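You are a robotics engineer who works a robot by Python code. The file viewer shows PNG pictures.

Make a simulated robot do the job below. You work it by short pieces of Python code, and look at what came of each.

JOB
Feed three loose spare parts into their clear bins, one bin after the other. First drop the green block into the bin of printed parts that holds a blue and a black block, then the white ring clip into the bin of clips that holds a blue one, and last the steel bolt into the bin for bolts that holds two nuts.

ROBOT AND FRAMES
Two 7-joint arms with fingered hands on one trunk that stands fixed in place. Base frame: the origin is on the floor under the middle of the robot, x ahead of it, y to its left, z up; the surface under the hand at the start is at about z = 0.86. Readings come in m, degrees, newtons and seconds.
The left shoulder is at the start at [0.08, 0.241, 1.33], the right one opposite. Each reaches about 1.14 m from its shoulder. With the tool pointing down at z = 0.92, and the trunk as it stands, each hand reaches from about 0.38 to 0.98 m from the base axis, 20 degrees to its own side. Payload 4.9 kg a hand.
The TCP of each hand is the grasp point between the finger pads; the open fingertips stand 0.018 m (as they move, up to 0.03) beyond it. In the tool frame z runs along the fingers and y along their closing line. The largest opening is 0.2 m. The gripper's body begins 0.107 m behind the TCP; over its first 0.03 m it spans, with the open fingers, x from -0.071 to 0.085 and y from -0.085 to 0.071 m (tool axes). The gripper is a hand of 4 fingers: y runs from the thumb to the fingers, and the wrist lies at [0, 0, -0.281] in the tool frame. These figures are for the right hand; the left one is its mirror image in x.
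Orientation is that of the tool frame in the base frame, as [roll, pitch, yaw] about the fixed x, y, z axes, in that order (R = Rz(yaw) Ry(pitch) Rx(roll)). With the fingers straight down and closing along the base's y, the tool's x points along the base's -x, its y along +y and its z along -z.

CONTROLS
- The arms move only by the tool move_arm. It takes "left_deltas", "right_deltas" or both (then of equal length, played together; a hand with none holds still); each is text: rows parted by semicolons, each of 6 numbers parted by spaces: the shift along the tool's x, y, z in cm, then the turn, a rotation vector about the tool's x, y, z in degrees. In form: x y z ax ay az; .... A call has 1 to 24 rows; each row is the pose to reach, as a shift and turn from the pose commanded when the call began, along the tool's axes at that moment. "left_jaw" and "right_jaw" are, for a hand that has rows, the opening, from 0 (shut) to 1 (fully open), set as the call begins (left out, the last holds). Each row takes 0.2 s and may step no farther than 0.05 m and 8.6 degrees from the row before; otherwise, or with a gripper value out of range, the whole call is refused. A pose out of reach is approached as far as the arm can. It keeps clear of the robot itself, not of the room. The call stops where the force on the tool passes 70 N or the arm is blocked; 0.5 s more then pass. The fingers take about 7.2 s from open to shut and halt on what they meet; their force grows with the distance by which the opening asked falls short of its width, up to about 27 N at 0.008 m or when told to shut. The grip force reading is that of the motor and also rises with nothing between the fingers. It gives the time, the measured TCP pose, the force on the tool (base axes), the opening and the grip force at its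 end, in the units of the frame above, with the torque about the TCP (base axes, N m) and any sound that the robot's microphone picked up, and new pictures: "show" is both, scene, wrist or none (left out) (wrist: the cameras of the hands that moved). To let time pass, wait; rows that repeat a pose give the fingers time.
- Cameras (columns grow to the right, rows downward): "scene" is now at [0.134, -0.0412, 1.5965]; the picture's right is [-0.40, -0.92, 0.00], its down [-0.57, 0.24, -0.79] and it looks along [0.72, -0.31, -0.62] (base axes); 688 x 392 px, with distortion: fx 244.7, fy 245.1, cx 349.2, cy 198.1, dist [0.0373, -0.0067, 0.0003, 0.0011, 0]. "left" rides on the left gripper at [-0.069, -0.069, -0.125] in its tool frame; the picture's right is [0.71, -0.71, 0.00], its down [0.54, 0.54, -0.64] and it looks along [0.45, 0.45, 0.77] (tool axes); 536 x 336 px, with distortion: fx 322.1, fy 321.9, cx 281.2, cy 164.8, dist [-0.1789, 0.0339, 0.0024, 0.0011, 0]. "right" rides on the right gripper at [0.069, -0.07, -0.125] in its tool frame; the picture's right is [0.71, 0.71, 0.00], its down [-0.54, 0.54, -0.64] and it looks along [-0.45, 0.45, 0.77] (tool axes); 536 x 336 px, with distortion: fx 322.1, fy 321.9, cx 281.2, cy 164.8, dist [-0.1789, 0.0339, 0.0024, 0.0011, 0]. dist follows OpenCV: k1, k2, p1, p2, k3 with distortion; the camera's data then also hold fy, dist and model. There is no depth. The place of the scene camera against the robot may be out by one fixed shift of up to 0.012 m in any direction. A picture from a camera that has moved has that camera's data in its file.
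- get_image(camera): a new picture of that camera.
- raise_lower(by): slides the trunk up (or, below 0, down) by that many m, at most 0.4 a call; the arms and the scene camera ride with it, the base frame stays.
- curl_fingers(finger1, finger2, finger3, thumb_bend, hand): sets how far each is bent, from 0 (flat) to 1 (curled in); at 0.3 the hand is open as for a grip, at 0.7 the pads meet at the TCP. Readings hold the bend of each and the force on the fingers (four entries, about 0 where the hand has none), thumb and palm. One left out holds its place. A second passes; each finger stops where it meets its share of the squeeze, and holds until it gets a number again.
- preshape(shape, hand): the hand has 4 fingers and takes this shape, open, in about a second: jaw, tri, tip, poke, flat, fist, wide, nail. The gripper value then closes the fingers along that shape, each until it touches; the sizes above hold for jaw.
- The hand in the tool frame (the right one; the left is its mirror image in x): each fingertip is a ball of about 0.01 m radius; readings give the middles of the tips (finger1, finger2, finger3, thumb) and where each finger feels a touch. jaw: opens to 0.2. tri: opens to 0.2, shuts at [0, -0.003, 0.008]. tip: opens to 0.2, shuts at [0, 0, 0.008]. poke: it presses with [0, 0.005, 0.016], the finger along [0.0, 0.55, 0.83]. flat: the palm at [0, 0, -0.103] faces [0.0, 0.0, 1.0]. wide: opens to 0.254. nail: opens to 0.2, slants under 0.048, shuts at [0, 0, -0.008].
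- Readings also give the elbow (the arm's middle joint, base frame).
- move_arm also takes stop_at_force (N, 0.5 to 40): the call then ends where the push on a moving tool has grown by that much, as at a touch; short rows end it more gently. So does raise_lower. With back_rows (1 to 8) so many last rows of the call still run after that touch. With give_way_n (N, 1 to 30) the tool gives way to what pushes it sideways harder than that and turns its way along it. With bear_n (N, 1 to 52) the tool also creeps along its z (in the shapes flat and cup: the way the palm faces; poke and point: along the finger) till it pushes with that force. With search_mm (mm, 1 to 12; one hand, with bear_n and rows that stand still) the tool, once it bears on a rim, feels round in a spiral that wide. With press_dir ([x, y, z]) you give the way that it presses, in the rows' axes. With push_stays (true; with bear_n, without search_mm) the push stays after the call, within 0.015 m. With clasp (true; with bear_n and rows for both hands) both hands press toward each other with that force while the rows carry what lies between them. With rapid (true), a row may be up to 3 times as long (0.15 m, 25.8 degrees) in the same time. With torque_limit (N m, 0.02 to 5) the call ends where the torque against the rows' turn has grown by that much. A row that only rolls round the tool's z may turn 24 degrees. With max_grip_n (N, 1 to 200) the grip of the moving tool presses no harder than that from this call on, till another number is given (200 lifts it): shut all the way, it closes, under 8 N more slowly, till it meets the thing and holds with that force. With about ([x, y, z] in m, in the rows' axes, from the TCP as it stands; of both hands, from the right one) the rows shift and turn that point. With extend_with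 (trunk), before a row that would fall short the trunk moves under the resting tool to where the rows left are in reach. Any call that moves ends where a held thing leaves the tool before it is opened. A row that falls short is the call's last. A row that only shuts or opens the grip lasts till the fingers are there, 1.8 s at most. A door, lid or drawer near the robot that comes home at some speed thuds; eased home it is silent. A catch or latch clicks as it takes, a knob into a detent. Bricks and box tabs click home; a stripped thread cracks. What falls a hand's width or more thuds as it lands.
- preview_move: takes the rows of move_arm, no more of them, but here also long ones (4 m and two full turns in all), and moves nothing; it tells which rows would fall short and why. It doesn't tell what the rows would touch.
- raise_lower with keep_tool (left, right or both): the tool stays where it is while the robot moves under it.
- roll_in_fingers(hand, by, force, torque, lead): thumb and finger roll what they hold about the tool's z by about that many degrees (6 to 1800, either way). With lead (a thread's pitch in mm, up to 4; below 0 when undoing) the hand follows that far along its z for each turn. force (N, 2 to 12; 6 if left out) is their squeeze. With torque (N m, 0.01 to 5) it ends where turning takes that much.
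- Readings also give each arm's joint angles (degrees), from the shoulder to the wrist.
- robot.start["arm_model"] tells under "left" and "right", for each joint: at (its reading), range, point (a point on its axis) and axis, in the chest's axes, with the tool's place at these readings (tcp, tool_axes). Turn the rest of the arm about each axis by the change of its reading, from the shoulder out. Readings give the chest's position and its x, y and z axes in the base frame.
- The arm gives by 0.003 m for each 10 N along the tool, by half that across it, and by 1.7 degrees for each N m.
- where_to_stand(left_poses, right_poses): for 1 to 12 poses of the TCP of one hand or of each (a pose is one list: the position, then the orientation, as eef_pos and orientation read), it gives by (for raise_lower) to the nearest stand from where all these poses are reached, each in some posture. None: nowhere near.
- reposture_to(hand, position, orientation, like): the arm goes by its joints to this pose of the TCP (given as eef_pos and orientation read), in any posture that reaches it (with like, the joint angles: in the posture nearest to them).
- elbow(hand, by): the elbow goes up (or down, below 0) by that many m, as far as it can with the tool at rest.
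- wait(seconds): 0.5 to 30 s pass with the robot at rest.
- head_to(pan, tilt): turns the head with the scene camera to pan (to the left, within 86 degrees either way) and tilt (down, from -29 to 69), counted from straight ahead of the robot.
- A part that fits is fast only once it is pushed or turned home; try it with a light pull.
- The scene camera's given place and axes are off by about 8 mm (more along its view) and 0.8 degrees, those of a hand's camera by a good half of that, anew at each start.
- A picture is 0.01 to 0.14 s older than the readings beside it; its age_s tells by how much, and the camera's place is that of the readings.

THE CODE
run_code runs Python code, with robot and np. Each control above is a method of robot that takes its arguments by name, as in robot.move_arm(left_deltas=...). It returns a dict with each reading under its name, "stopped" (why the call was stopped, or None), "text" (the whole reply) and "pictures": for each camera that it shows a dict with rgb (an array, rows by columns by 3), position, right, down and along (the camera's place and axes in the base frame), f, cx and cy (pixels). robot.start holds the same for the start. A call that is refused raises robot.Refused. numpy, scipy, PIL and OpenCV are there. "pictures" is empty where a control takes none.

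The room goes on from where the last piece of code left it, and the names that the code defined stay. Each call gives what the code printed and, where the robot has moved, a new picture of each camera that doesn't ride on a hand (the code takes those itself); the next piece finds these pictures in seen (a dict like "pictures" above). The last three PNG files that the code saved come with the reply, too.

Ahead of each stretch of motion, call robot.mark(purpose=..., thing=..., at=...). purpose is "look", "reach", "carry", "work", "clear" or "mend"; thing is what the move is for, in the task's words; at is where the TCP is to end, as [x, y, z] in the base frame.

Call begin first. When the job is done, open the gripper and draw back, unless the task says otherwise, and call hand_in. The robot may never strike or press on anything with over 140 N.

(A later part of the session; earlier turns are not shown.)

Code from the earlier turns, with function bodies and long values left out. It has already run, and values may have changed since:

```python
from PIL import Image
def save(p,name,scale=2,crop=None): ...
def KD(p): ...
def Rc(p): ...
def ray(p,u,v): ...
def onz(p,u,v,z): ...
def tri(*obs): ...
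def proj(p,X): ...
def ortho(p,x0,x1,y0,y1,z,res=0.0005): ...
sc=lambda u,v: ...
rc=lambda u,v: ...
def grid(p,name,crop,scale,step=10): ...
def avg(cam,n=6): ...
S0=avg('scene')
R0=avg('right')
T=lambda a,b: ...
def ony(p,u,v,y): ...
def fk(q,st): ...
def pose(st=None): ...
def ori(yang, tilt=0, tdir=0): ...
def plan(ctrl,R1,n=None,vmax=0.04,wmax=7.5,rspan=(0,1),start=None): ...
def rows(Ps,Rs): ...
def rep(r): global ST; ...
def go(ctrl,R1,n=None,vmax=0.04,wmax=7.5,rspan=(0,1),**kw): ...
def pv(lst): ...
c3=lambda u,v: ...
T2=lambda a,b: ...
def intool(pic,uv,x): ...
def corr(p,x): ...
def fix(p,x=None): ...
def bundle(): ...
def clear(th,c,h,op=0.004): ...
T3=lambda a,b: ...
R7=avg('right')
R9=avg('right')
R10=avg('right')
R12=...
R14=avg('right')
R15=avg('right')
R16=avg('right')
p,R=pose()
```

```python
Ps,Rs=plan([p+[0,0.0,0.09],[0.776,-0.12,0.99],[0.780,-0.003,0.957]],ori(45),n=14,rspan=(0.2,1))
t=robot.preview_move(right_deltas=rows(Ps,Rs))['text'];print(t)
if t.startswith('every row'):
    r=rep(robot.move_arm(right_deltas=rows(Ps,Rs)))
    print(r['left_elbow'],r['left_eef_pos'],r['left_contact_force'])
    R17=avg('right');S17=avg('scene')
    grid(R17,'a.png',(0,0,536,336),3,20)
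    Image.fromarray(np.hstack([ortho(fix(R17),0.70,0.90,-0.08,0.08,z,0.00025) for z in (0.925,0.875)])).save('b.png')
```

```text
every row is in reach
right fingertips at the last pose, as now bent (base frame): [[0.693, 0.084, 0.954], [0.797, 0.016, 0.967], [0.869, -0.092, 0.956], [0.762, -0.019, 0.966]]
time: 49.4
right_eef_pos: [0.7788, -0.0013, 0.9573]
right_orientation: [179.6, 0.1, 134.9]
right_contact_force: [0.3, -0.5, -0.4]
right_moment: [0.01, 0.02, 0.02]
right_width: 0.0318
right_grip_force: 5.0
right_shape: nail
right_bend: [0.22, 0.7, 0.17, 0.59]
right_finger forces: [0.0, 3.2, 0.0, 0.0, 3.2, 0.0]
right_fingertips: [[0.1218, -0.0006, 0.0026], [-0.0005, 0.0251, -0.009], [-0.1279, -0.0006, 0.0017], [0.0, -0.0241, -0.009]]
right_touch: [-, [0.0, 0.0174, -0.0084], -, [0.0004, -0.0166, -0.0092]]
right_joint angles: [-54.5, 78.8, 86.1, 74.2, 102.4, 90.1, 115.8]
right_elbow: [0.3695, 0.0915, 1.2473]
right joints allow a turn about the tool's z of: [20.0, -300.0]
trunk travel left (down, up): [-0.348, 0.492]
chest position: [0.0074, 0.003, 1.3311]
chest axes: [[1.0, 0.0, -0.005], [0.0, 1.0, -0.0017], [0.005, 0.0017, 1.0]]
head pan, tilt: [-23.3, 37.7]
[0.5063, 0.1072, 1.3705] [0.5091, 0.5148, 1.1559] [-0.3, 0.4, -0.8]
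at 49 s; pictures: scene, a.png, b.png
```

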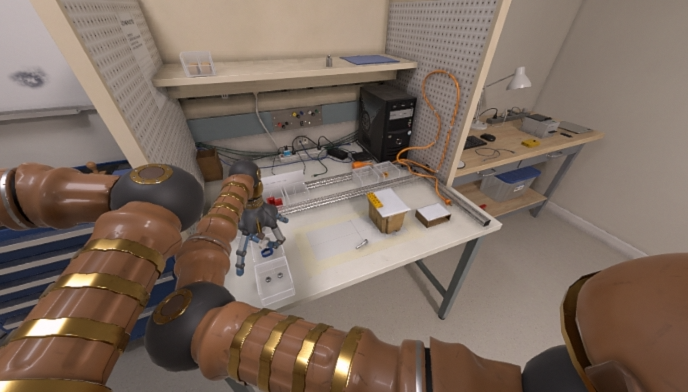

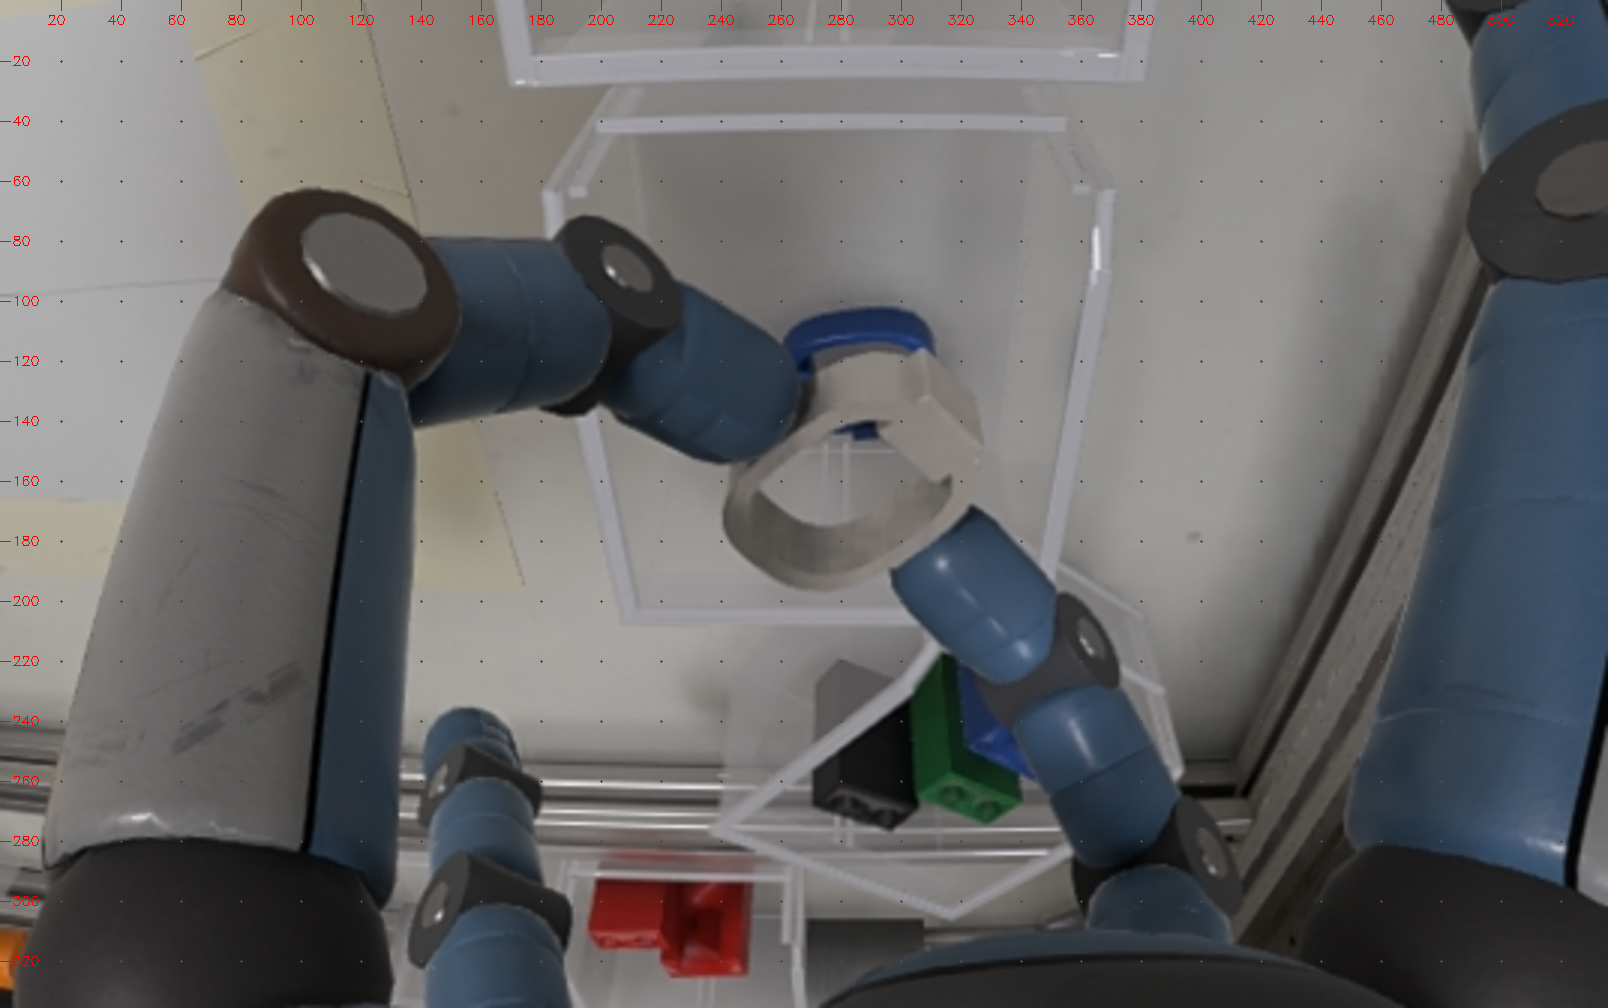

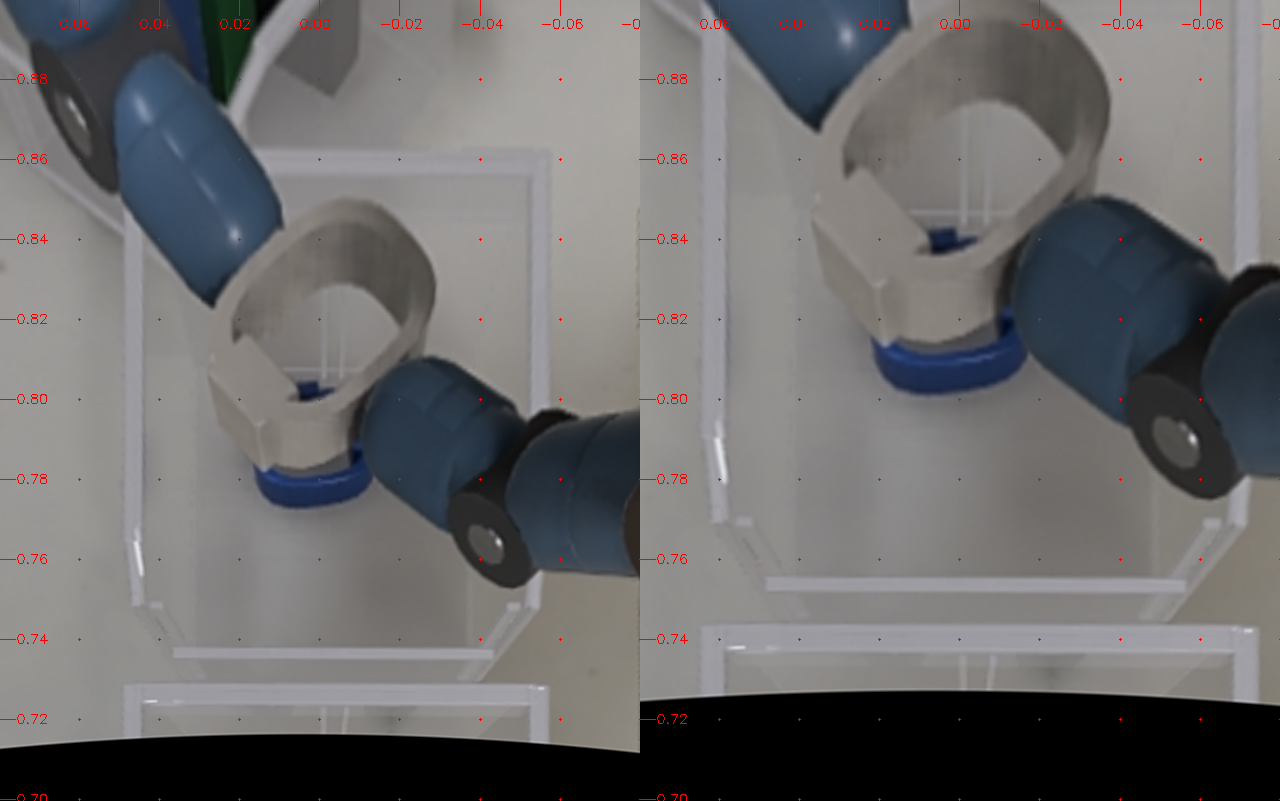

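```python
robot.mark(purpose='carry',thing='white ring clip',at=[0.779,-0.004,0.927])
r=go([[0.779,-0.004,0.927]],ori(45),n=4)
if r['stopped'] is None and abs(r['right_eef_pos'][0]-0.779)<0.005:
    robot.mark(purpose='clear',thing='white ring clip',at=[0.779,-0.004,0.927])
    r=rep(robot.move_arm(right_deltas='0 0 0 0 0 0',right_jaw=0.21))
R18=avg('right');S18=avg('scene')
grid(R18,'a.png',(0,0,536,336),3,20)
```

```text
time: 50.7
right_eef_pos: [0.7787, -0.0047, 0.9271]
right_orientation: [179.7, 0.1, 135.0]
right_contact_force: [-0.4, -0.6, -0.7]
right_moment: [0.01, 0.03, 0.0]
right_width: 0.0318
right_grip_force: 5.4
right_shape: nail
right_bend: [0.22, 0.7, 0.17, 0.59]
right_finger forces: [0.1, 3.5, 0.0, 0.1, 3.3, 0.0]
right_fingertips: [[0.1218, -0.0006, 0.0026], [-0.0005, 0.0251, -0.009], [-0.1279, -0.0006, 0.0017], [0.0, -0.0241, -0.009]]
right_touch: [-, [-0.0009, 0.0167, -0.0087], -, [0.0011, -0.0161, -0.0082]]
right_joint angles: [-54.2, 77.0, 87.6, 73.3, 103.6, 88.1, 116.0]
right_elbow: [0.3691, 0.0878, 1.23]
right joints allow a turn about the tool's z of: [50.0, -310.0]
trunk travel left (down, up): [-0.348, 0.492]
chest position: [0.0075, 0.0029, 1.331]
chest axes: [[1.0, 0.0, -0.0051], [0.0, 1.0, -0.0016], [0.0051, 0.0016, 1.0]]
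head pan, tilt: [-23.3, 37.7]
time: 52.2
right_eef_pos: [0.7789, -0.0044, 0.9272]
right_orientation: [179.7, 0.1, 135.0]
right_contact_force: [0.4, -0.1, 0.2]
right_mean force: [-0.07, 0.32, 0.1]
right_moment: [0.04, 0.0, -0.02]
right_width: 0.0418
right_grip_force: 0.0
right_shape: nail
right_bend: [0.0, 0.67, 0.0, 0.57]
right_finger forces: [0.1, 0.0, 0.1, 0.0, 0.0, 0.0]
right_fingertips: [[0.1461, -0.0001, -0.0129], [0.0, 0.0309, -0.0076], [-0.145, -0.0003, -0.0124], [0.0006, -0.0307, -0.008]]
right_joint angles: [-54.2, 77.0, 87.6, 73.3, 103.5, 88.1, 116.0]
right_elbow: [0.3691, 0.0878, 1.23]
right joints allow a turn about the tool's z of: [50.0, -310.0]
trunk travel left (down, up): [-0.348, 0.492]
chest position: [0.0075, 0.0029, 1.331]
chest axes: [[1.0, 0.0, -0.0051], [0.0, 1.0, -0.0016], [0.0051, 0.0016, 1.0]]
head pan, tilt: [-23.3, 37.7]
at 52 s; pictures: scene, a.png
```

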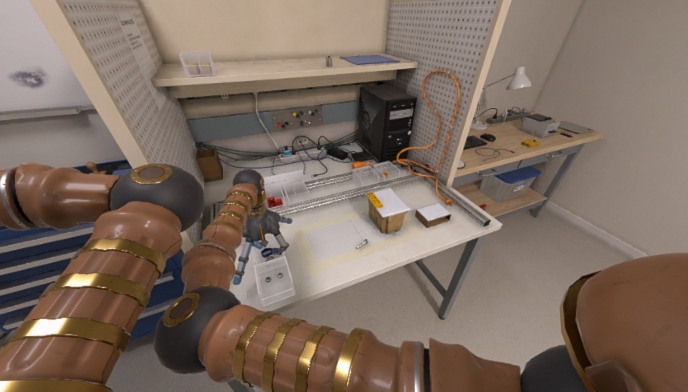

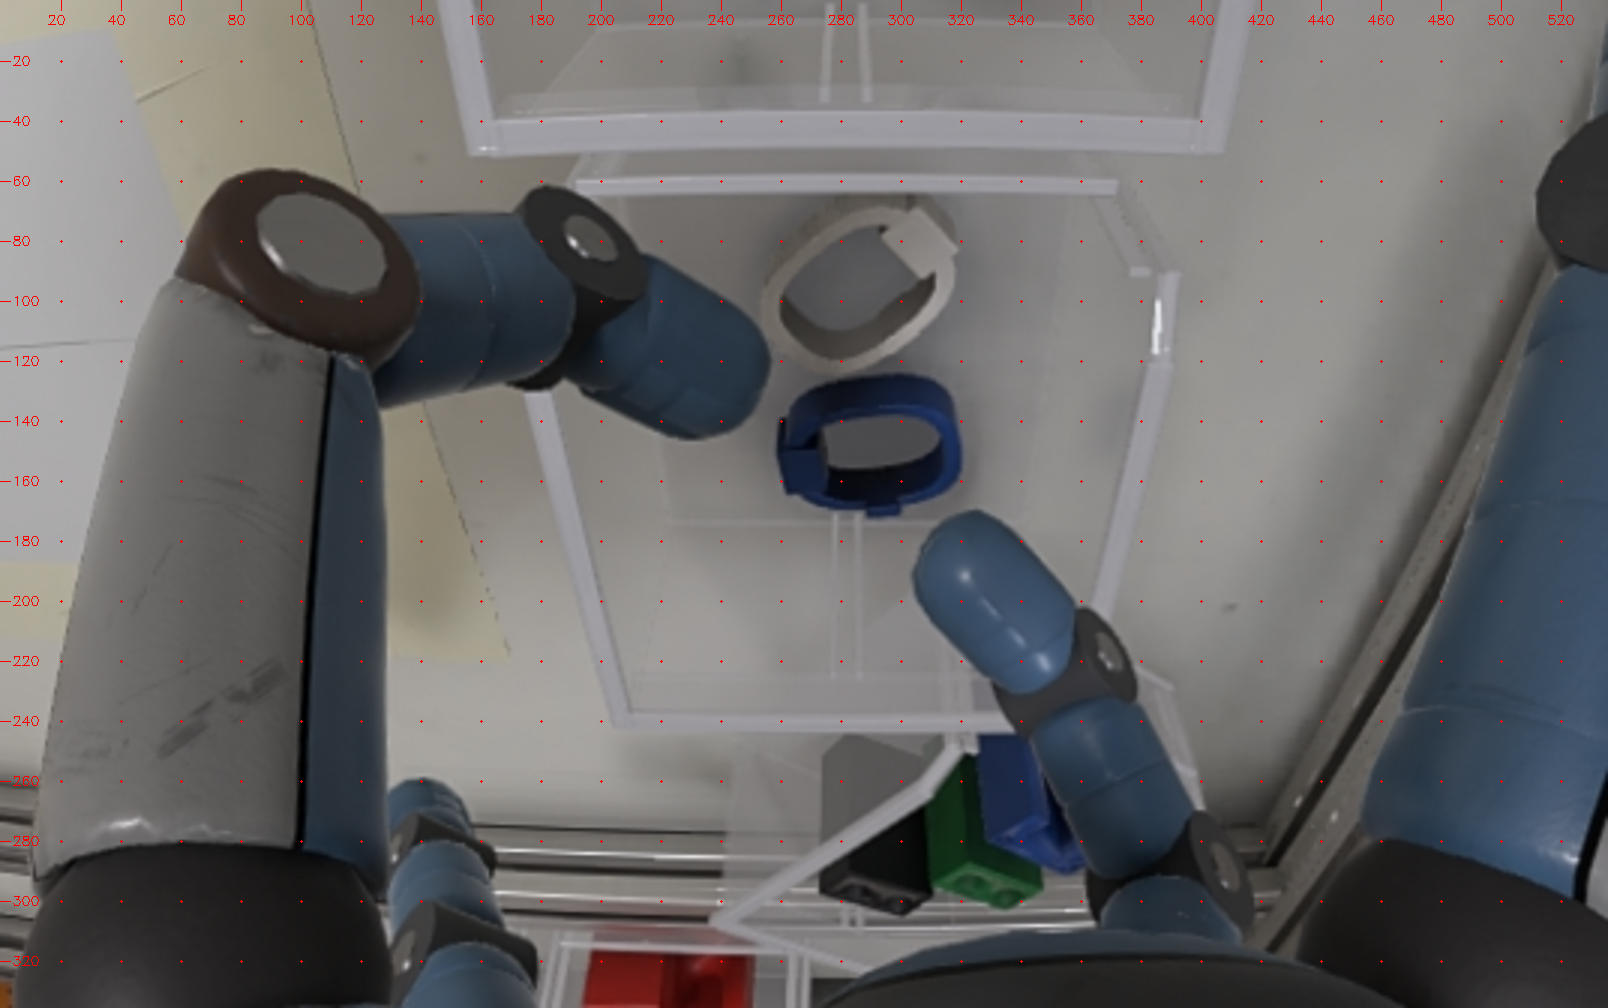

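```python
print('head',tri((fix(R10),*c3(583,60)),(fix(R9),*c3(596,36))))
print('tip',onz(fix(R0),330.5,105.7,0.865),'head',onz(fix(R0),301.5,93.3,0.868),onz(fix(R10),*c3(612,80),0.868),onz(fix(R12),*c3(184,66),0.868))
print('flap',onz(fix(R7),*c3(335,47),0.86),onz(fix(R7),*c3(410,80),0.86),onz(fix(R10),*c3(112,232),0.86))
def handpts(op=0.026):
    ch=[[(s*0.055,0,-0.11),(s*0.105,0,-0.068),(s*0.146,0,-0.013)] for s in (1,-1)]+[[(s*0.055,0,-0.11),(s*0.095,0,-0.06),(s*0.116,0,0.006)] for s in (1,-1)]+[[(0,s*0.055,-0.11),(0,s*0.075,-0.05),(0,s*0.055,-0.016),(0,s*(op/2+.01),-0.008)] for s in (1,-1)]
    P=[np.linspace(a,b,6) for c in ch for a,b in zip(c,c[1:])]
    an=np.linspace(0,6.28,24);P.append(np.stack([0.059*np.cos(an),0.059*np.sin(an),np.full(24,-0.119)],1));P.append([[0.072,-0.072,-0.12]])
    return np.vstack(P)
BOX={'box':([0.722,-0.57,0.86],[0.895,-0.434,0.985]),'bins':([0.61,-0.058,0.86],[0.865,0.05,0.927]),'bin1':([0.87,-0.047,0.86],[1.03,0.11,0.927])}
def check(Ps,Rs):
    H=handpts();out={}
    for n,(a,b) in BOX.items():
        out[n]=np.array([np.linalg.norm(np.maximum(np.maximum(np.array(a)-W,W-np.array(b)),0),axis=1).min()-0.012 for W in [r.apply(H)+p for p,r in zip(Ps,Rs)]]).round(3)
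    return out
p,R=pose()
Ps,Rs=plan([p+[0,-0.01,0.06],[0.70,-0.14,0.99],[0.695,-0.32,0.99],[0.712,-0.342,0.905]],ori(-13),n=17,rspan=(0.08,0.75))
print(Ps,check(Ps,Rs));print(robot.preview_move(right_deltas=rows(Ps,Rs))['text'])
print(check([np.array([0.7185,-0.345,0.861])],[ori(-13)]))
```

```text
head (array([ 0.7135, -0.361 ,  0.9123]), [0.0002, 0.0002])
tip [ 0.7092 -0.319   0.865 ] head [ 0.7264 -0.3704  0.868 ] [ 0.7265 -0.3716  0.868 ] [ 0.7246 -0.3721  0.868 ]
flap [ 0.7288 -0.4702  0.86  ] [ 0.7448 -0.4509  0.86  ] [ 0.7303 -0.4733  0.86  ]
[[ 0.7788 -0.0051  0.9304]
 [ 0.7776 -0.0086  0.9393]
 [ 0.7732 -0.0186  0.9513]
 [ 0.7651 -0.0367  0.9624]
 [ 0.7544 -0.0625  0.9711]
 [ 0.7432 -0.0932  0.9768]
 [ 0.7331 -0.1247  0.9795]
 [ 0.7244 -0.1567  0.9801]
 [ 0.7171 -0.189   0.9786]
 [ 0.7113 -0.2215  0.9748]
 [ 0.7073 -0.2538  0.9684]
 [ 0.7052 -0.2853  0.9584]
 [ 0.7054 -0.3112  0.9449]
 [ 0.7073 -0.3284  0.9302]
 [ 0.7097 -0.3375  0.9169]
 [ 0.7114 -0.3411  0.9081]
 [ 0.712  -0.342   0.905 ]] {'box': array([0.314, 0.31 , 0.3  , 0.274, 0.239, 0.199, 0.16 , 0.123, 0.088,
       0.057, 0.041, 0.038, 0.032, 0.026, 0.022, 0.019, 0.018]), 'bins': array([-0.001,  0.008,  0.011,  0.017,  0.026,  0.032,  0.035,  0.035,
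        0.036,  0.051,  0.063,  0.084,  0.103,  0.117,  0.125,  0.129,
        0.13 ]), 'bin1': array([0.029, 0.033, 0.047, 0.07 , 0.081, 0.092, 0.112, 0.139, 0.159,
       0.155, 0.15 , 0.157, 0.17 , 0.179, 0.184, 0.185, 0.185])}
every row is in reach
right fingertips at the last pose, as now bent (base frame): [[0.746, -0.2, 0.919], [0.744, -0.349, 0.914], [0.681, -0.484, 0.919], [0.684, -0.336, 0.914]]
{'box': array([0.011]), 'bins': array([0.133]), 'bin1': array([0.184])}
at 52 s; pictures: scene
```

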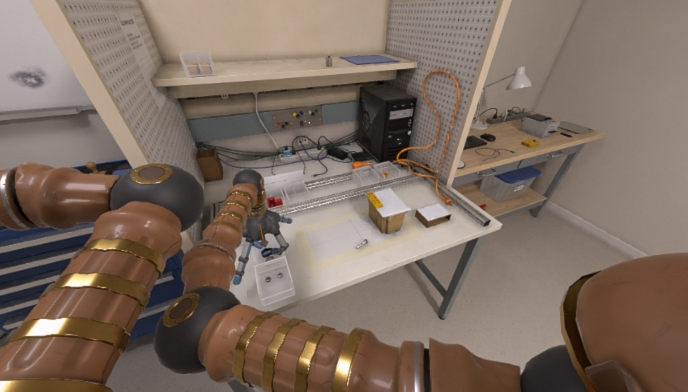

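```python
robot.mark(purpose='reach',thing='steel bolt',at=[0.718,-0.345,0.862])
r=rep(robot.move_arm(right_deltas=rows(Ps,Rs),right_jaw=0.135))
R19=avg('right');S19=avg('scene')
grid(R19,'a.png',(0,0,536,336),3,20)
Image.fromarray(ortho(fix(R19),0.67,0.77,-0.40,-0.30,0.867,0.0001)).save('b.png')
grid(S19,'c.png',(300,150,440,290),8)
```

```text
time: 56.1
right_eef_pos: [0.7124, -0.3436, 0.9058]
right_orientation: [-179.9, 0.3, 77.2]
right_contact_force: [0.1, 0.6, 0.1]
right_moment: [-0.02, 0.01, 0.03]
right_width: 0.0265
right_grip_force: 0.2
right_shape: nail
right_bend: [0.0, 0.71, 0.0, 0.6]
right_finger forces: [0.0, 0.0, 0.0, 0.0, 0.0, 0.0]
right_fingertips: [[0.1464, 0.0002, -0.0141], [0.0, 0.0215, -0.0078], [-0.1435, 0.0003, -0.0108], [0.0006, -0.0233, -0.0078]]
right_joint angles: [-36.5, 75.2, 92.8, 93.2, 104.9, 87.9, 135.5]
right_elbow: [0.4551, -0.017, 1.2167]
right joints allow a turn about the tool's z of: [30.0, -320.0]
trunk travel left (down, up): [-0.348, 0.492]
chest position: [0.0065, 0.0009, 1.3304]
chest axes: [[1.0, 0.0, -0.0051], [0.0, 1.0, -0.0007], [0.0051, 0.0007, 1.0]]
head pan, tilt: [-23.3, 37.7]
at 56 s; pictures: scene, a.png, b.png, c.png
```

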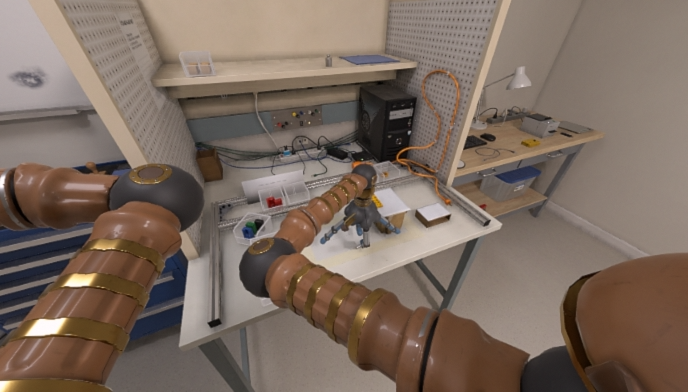

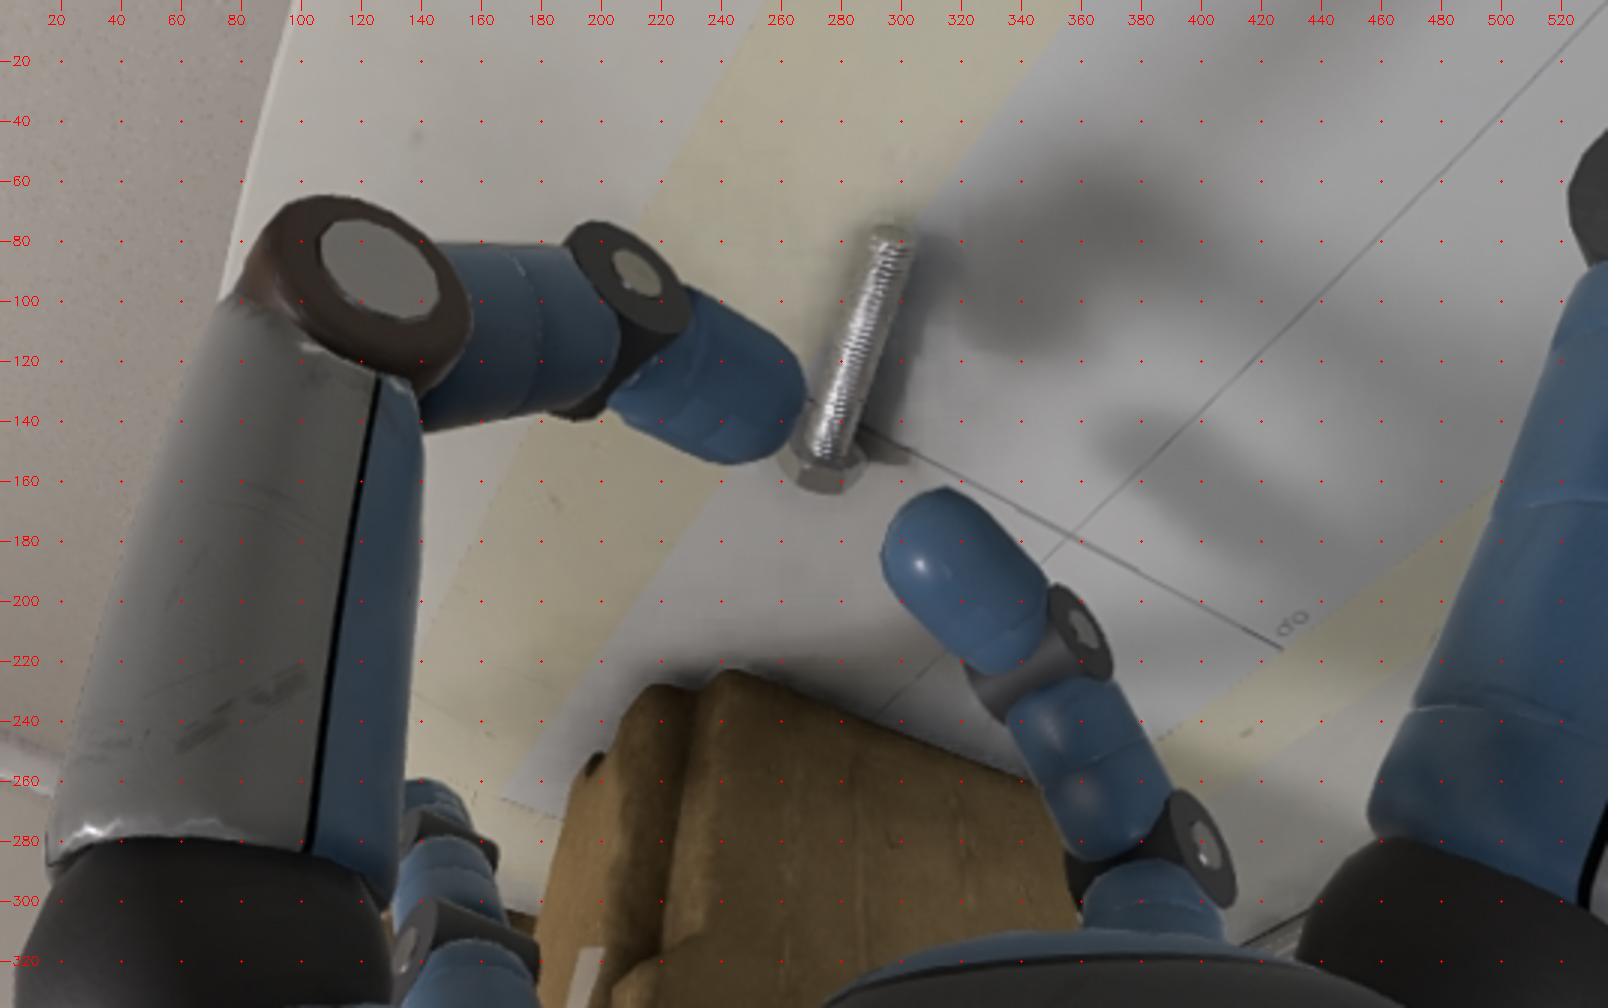

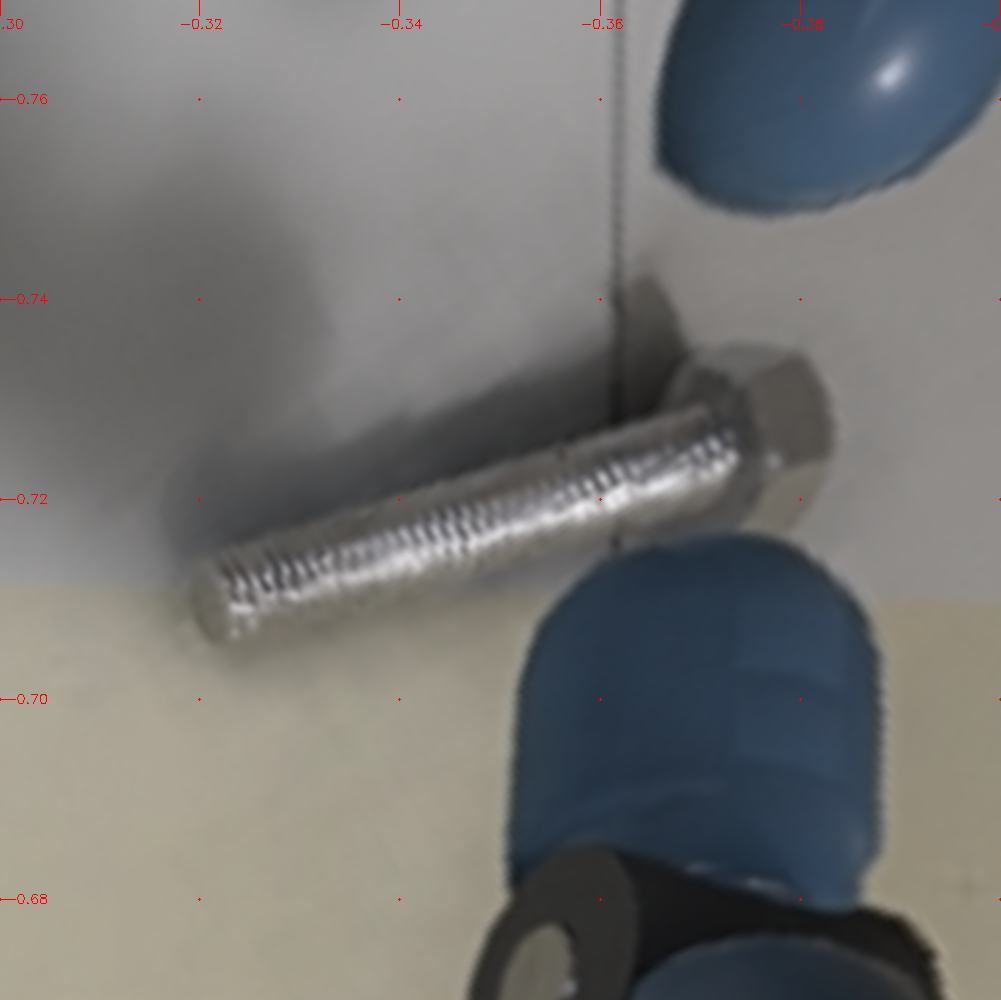

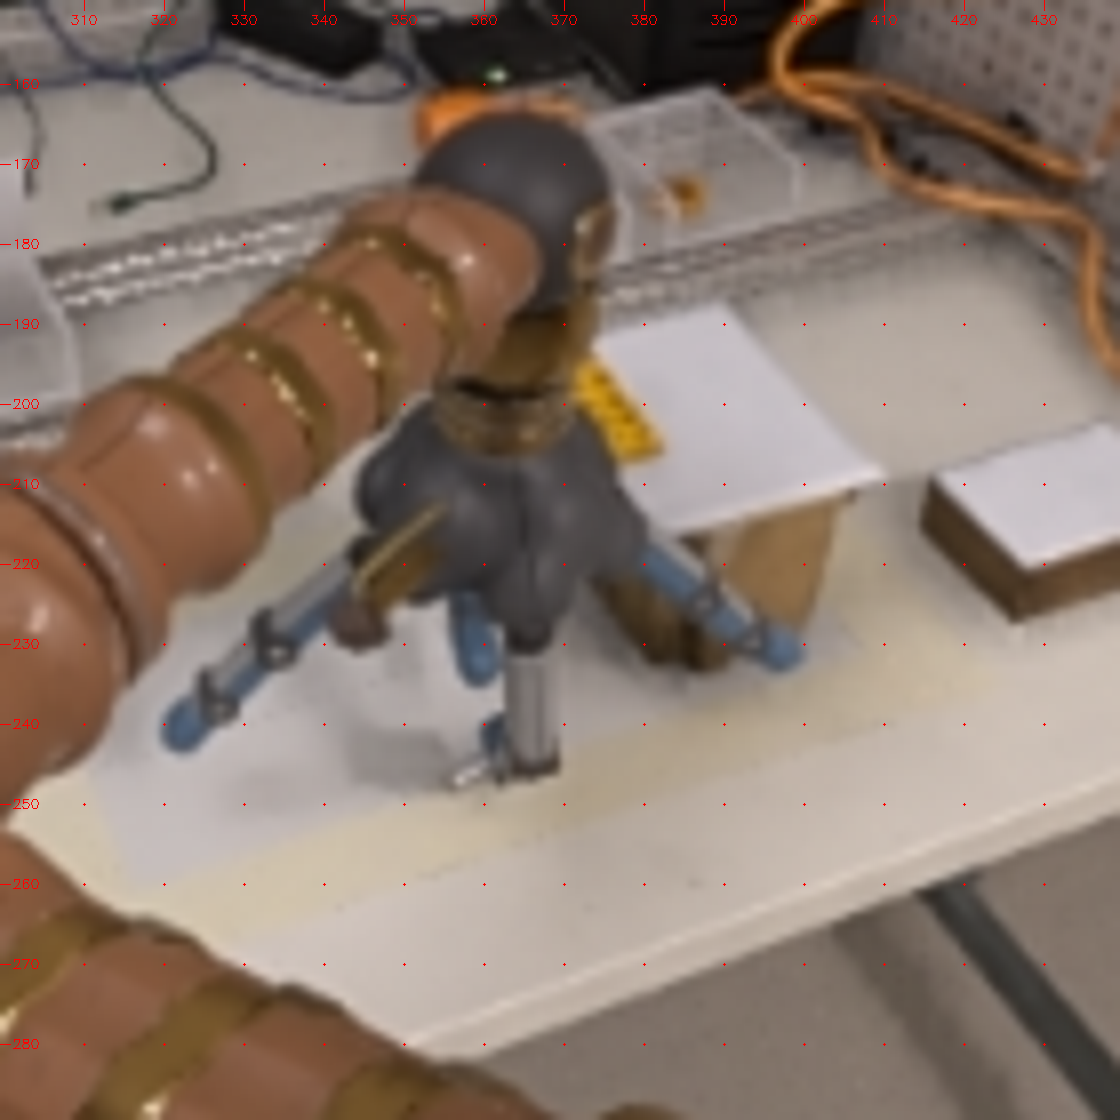

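```python
print(onz(fix(R19),*c3(647,686),0.86),onz(fix(R19),*c3(580,768),0.86))
BOX['lid']=([0.722,-0.57,0.962],[0.895,-0.434,0.975]);BOX['box']=([0.738,-0.57,0.86],[0.895,-0.442,0.985]);BOX['flap']=([0.722,-0.55,0.86],[0.75,-0.46,0.97])
Ps,Rs=plan([[0.7165,-0.3465,0.89],[0.7175,-0.347,0.875],[0.7175,-0.347,0.858]],ori(-8),n=8,rspan=(0.15,0.8))
print(check(Ps,Rs))
r=rep(robot.move_arm(right_deltas=rows(Ps,Rs),stop_at_force=3))
R20=avg('right');S20=avg('scene')
grid(R20,'a.png',(0,0,536,336),3,20)
grid(S20,'c.png',(300,150,440,290),8)
```

```text
[ 0.7286 -0.4772  0.86  ] [ 0.7274 -0.5292  0.86  ]
{'box': array([0.034, 0.033, 0.029, 0.026, 0.024, 0.022, 0.022, 0.022]), 'bins': array([0.131, 0.132, 0.133, 0.133, 0.133, 0.132, 0.132, 0.132]), 'bin1': array([0.187, 0.186, 0.188, 0.189, 0.191, 0.192, 0.192, 0.192]), 'lid': array([0.017, 0.015, 0.012, 0.009, 0.007, 0.008, 0.01 , 0.01 ]), 'flap': array([0.023, 0.021, 0.017, 0.014, 0.01 , 0.008, 0.008, 0.008])}
time: 58.9
right_eef_pos: [0.7179, -0.3462, 0.8611]
right_orientation: [-179.7, -0.1, 81.8]
right_contact_force: [-0.2, -1.1, 1.0]
right_moment: [0.03, -0.01, -0.02]
right_width: 0.0265
right_grip_force: 0.1
right_shape: nail
right_bend: [0.0, 0.71, 0.0, 0.6]
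right_finger forces: [0.0, 0.6, 0.0, 0.0, 0.6, 0.0]
right_fingertips: [[0.1464, 0.0002, -0.0141], [0.0004, 0.0231, -0.0079], [-0.1435, 0.0003, -0.0108], [0.0006, -0.0233, -0.0078]]
right_touch: [-, [0.0001, 0.0231, 0.0007], -, [0.0, -0.0236, 0.0026]]
right_joint angles: [-35.2, 72.7, 95.2, 89.8, 107.4, 85.1, 132.1]
right_elbow: [0.4544, -0.0317, 1.1928]
right joints allow a turn about the tool's z of: [40.0, -330.0]
trunk travel left (down, up): [-0.349, 0.491]
chest position: [0.0065, 0.0009, 1.3304]
chest axes: [[1.0, 0.0, -0.0051], [0.0, 1.0, -0.0006], [0.0051, 0.0006, 1.0]]
head pan, tilt: [-23.3, 37.7]
stopped in row 8 (right hand): the force on the tool changed by as much as was asked; the commanded pose now lies on the row's line, as far along as the tool got
at 59 s; pictures: scene, a.png, c.png
```

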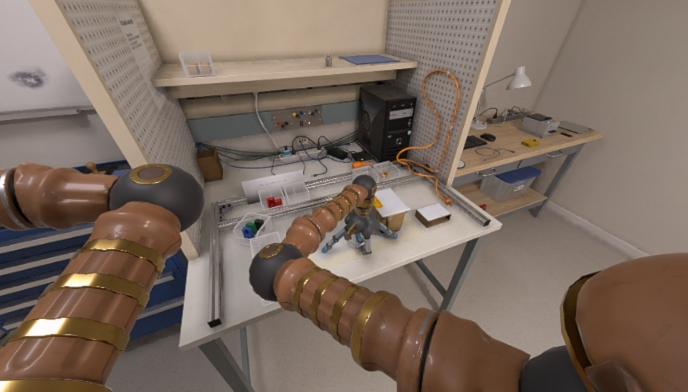

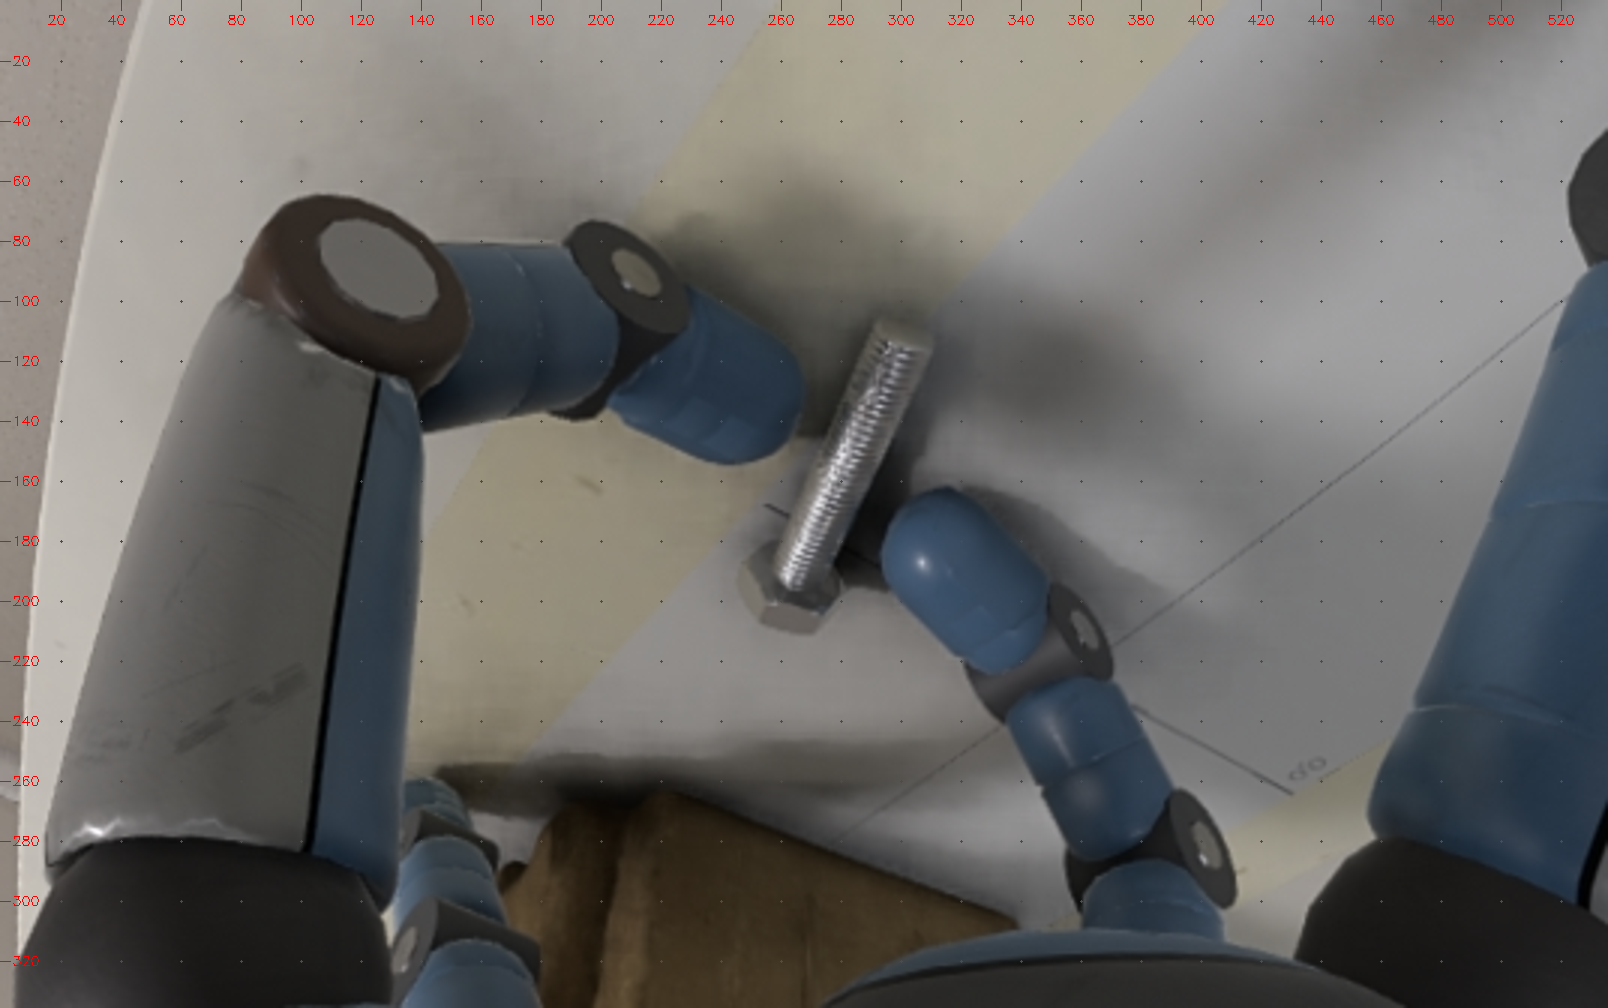

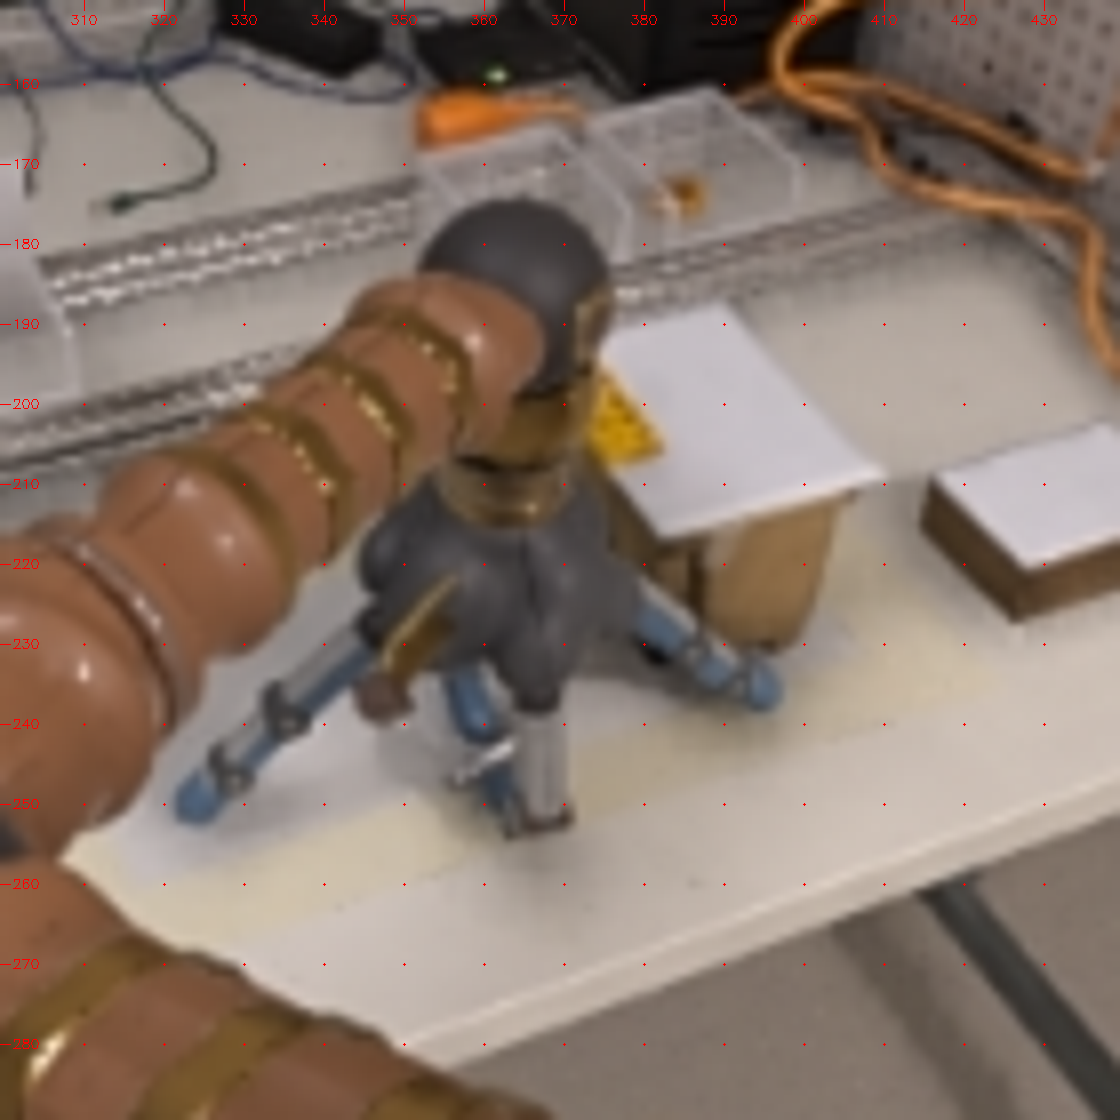

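```python
r=rep(robot.move_arm(right_deltas='0 0 0 0 0 0; 0 0 0 0 0 0',right_jaw=0,max_grip_n=5,bear_n=3))
R21=avg('right')
grid(R21,'a.png',(0,0,536,336),3,20)
Image.fromarray(ortho(fix(R21),0.67,0.77,-0.40,-0.30,0.869,0.0001)).save('b.png')
```

```text
time: 60.6
right_eef_pos: [0.7196, -0.3463, 0.8623]
right_orientation: [-179.9, 0.1, 81.8]
right_contact_force: [-0.8, -1.2, 5.2]
right_mean force: [0.24, -0.49, 3.33]
right_moment: [-0.07, 0.0, -0.01]
right_width: 0.0082
right_grip_force: 4.9
right_shape: nail
right_bend: [0.11, 0.74, 0.1, 0.64]
right_finger forces: [2.6, 2.1, 2.9, 0.0, 2.1, 0.0]
right_fingertips: [[0.1365, -0.0001, -0.0057], [0.0001, 0.0131, -0.0091], [-0.1369, -0.0001, -0.0042], [0.0002, -0.011, -0.0091]]
right_touch: [[0.1371, -0.0003, 0.0017], [-0.0008, 0.0046, -0.0064], [-0.1371, 0.0003, 0.003], [0.0016, -0.0041, -0.0052]]
right_joint angles: [-35.2, 72.7, 95.1, 89.7, 107.3, 85.0, 132.2]
right_elbow: [0.4508, -0.0299, 1.1979]
right joints allow a turn about the tool's z of: [40.0, -330.0]
trunk travel left (down, up): [-0.349, 0.491]
chest position: [0.0061, 0.0011, 1.3305]
chest axes: [[1.0, 0.0, -0.0048], [0.0, 1.0, -0.0008], [0.0048, 0.0008, 1.0]]
head pan, tilt: [-23.3, 37.7]
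at 61 s; pictures: scene, a.png, b.png
```

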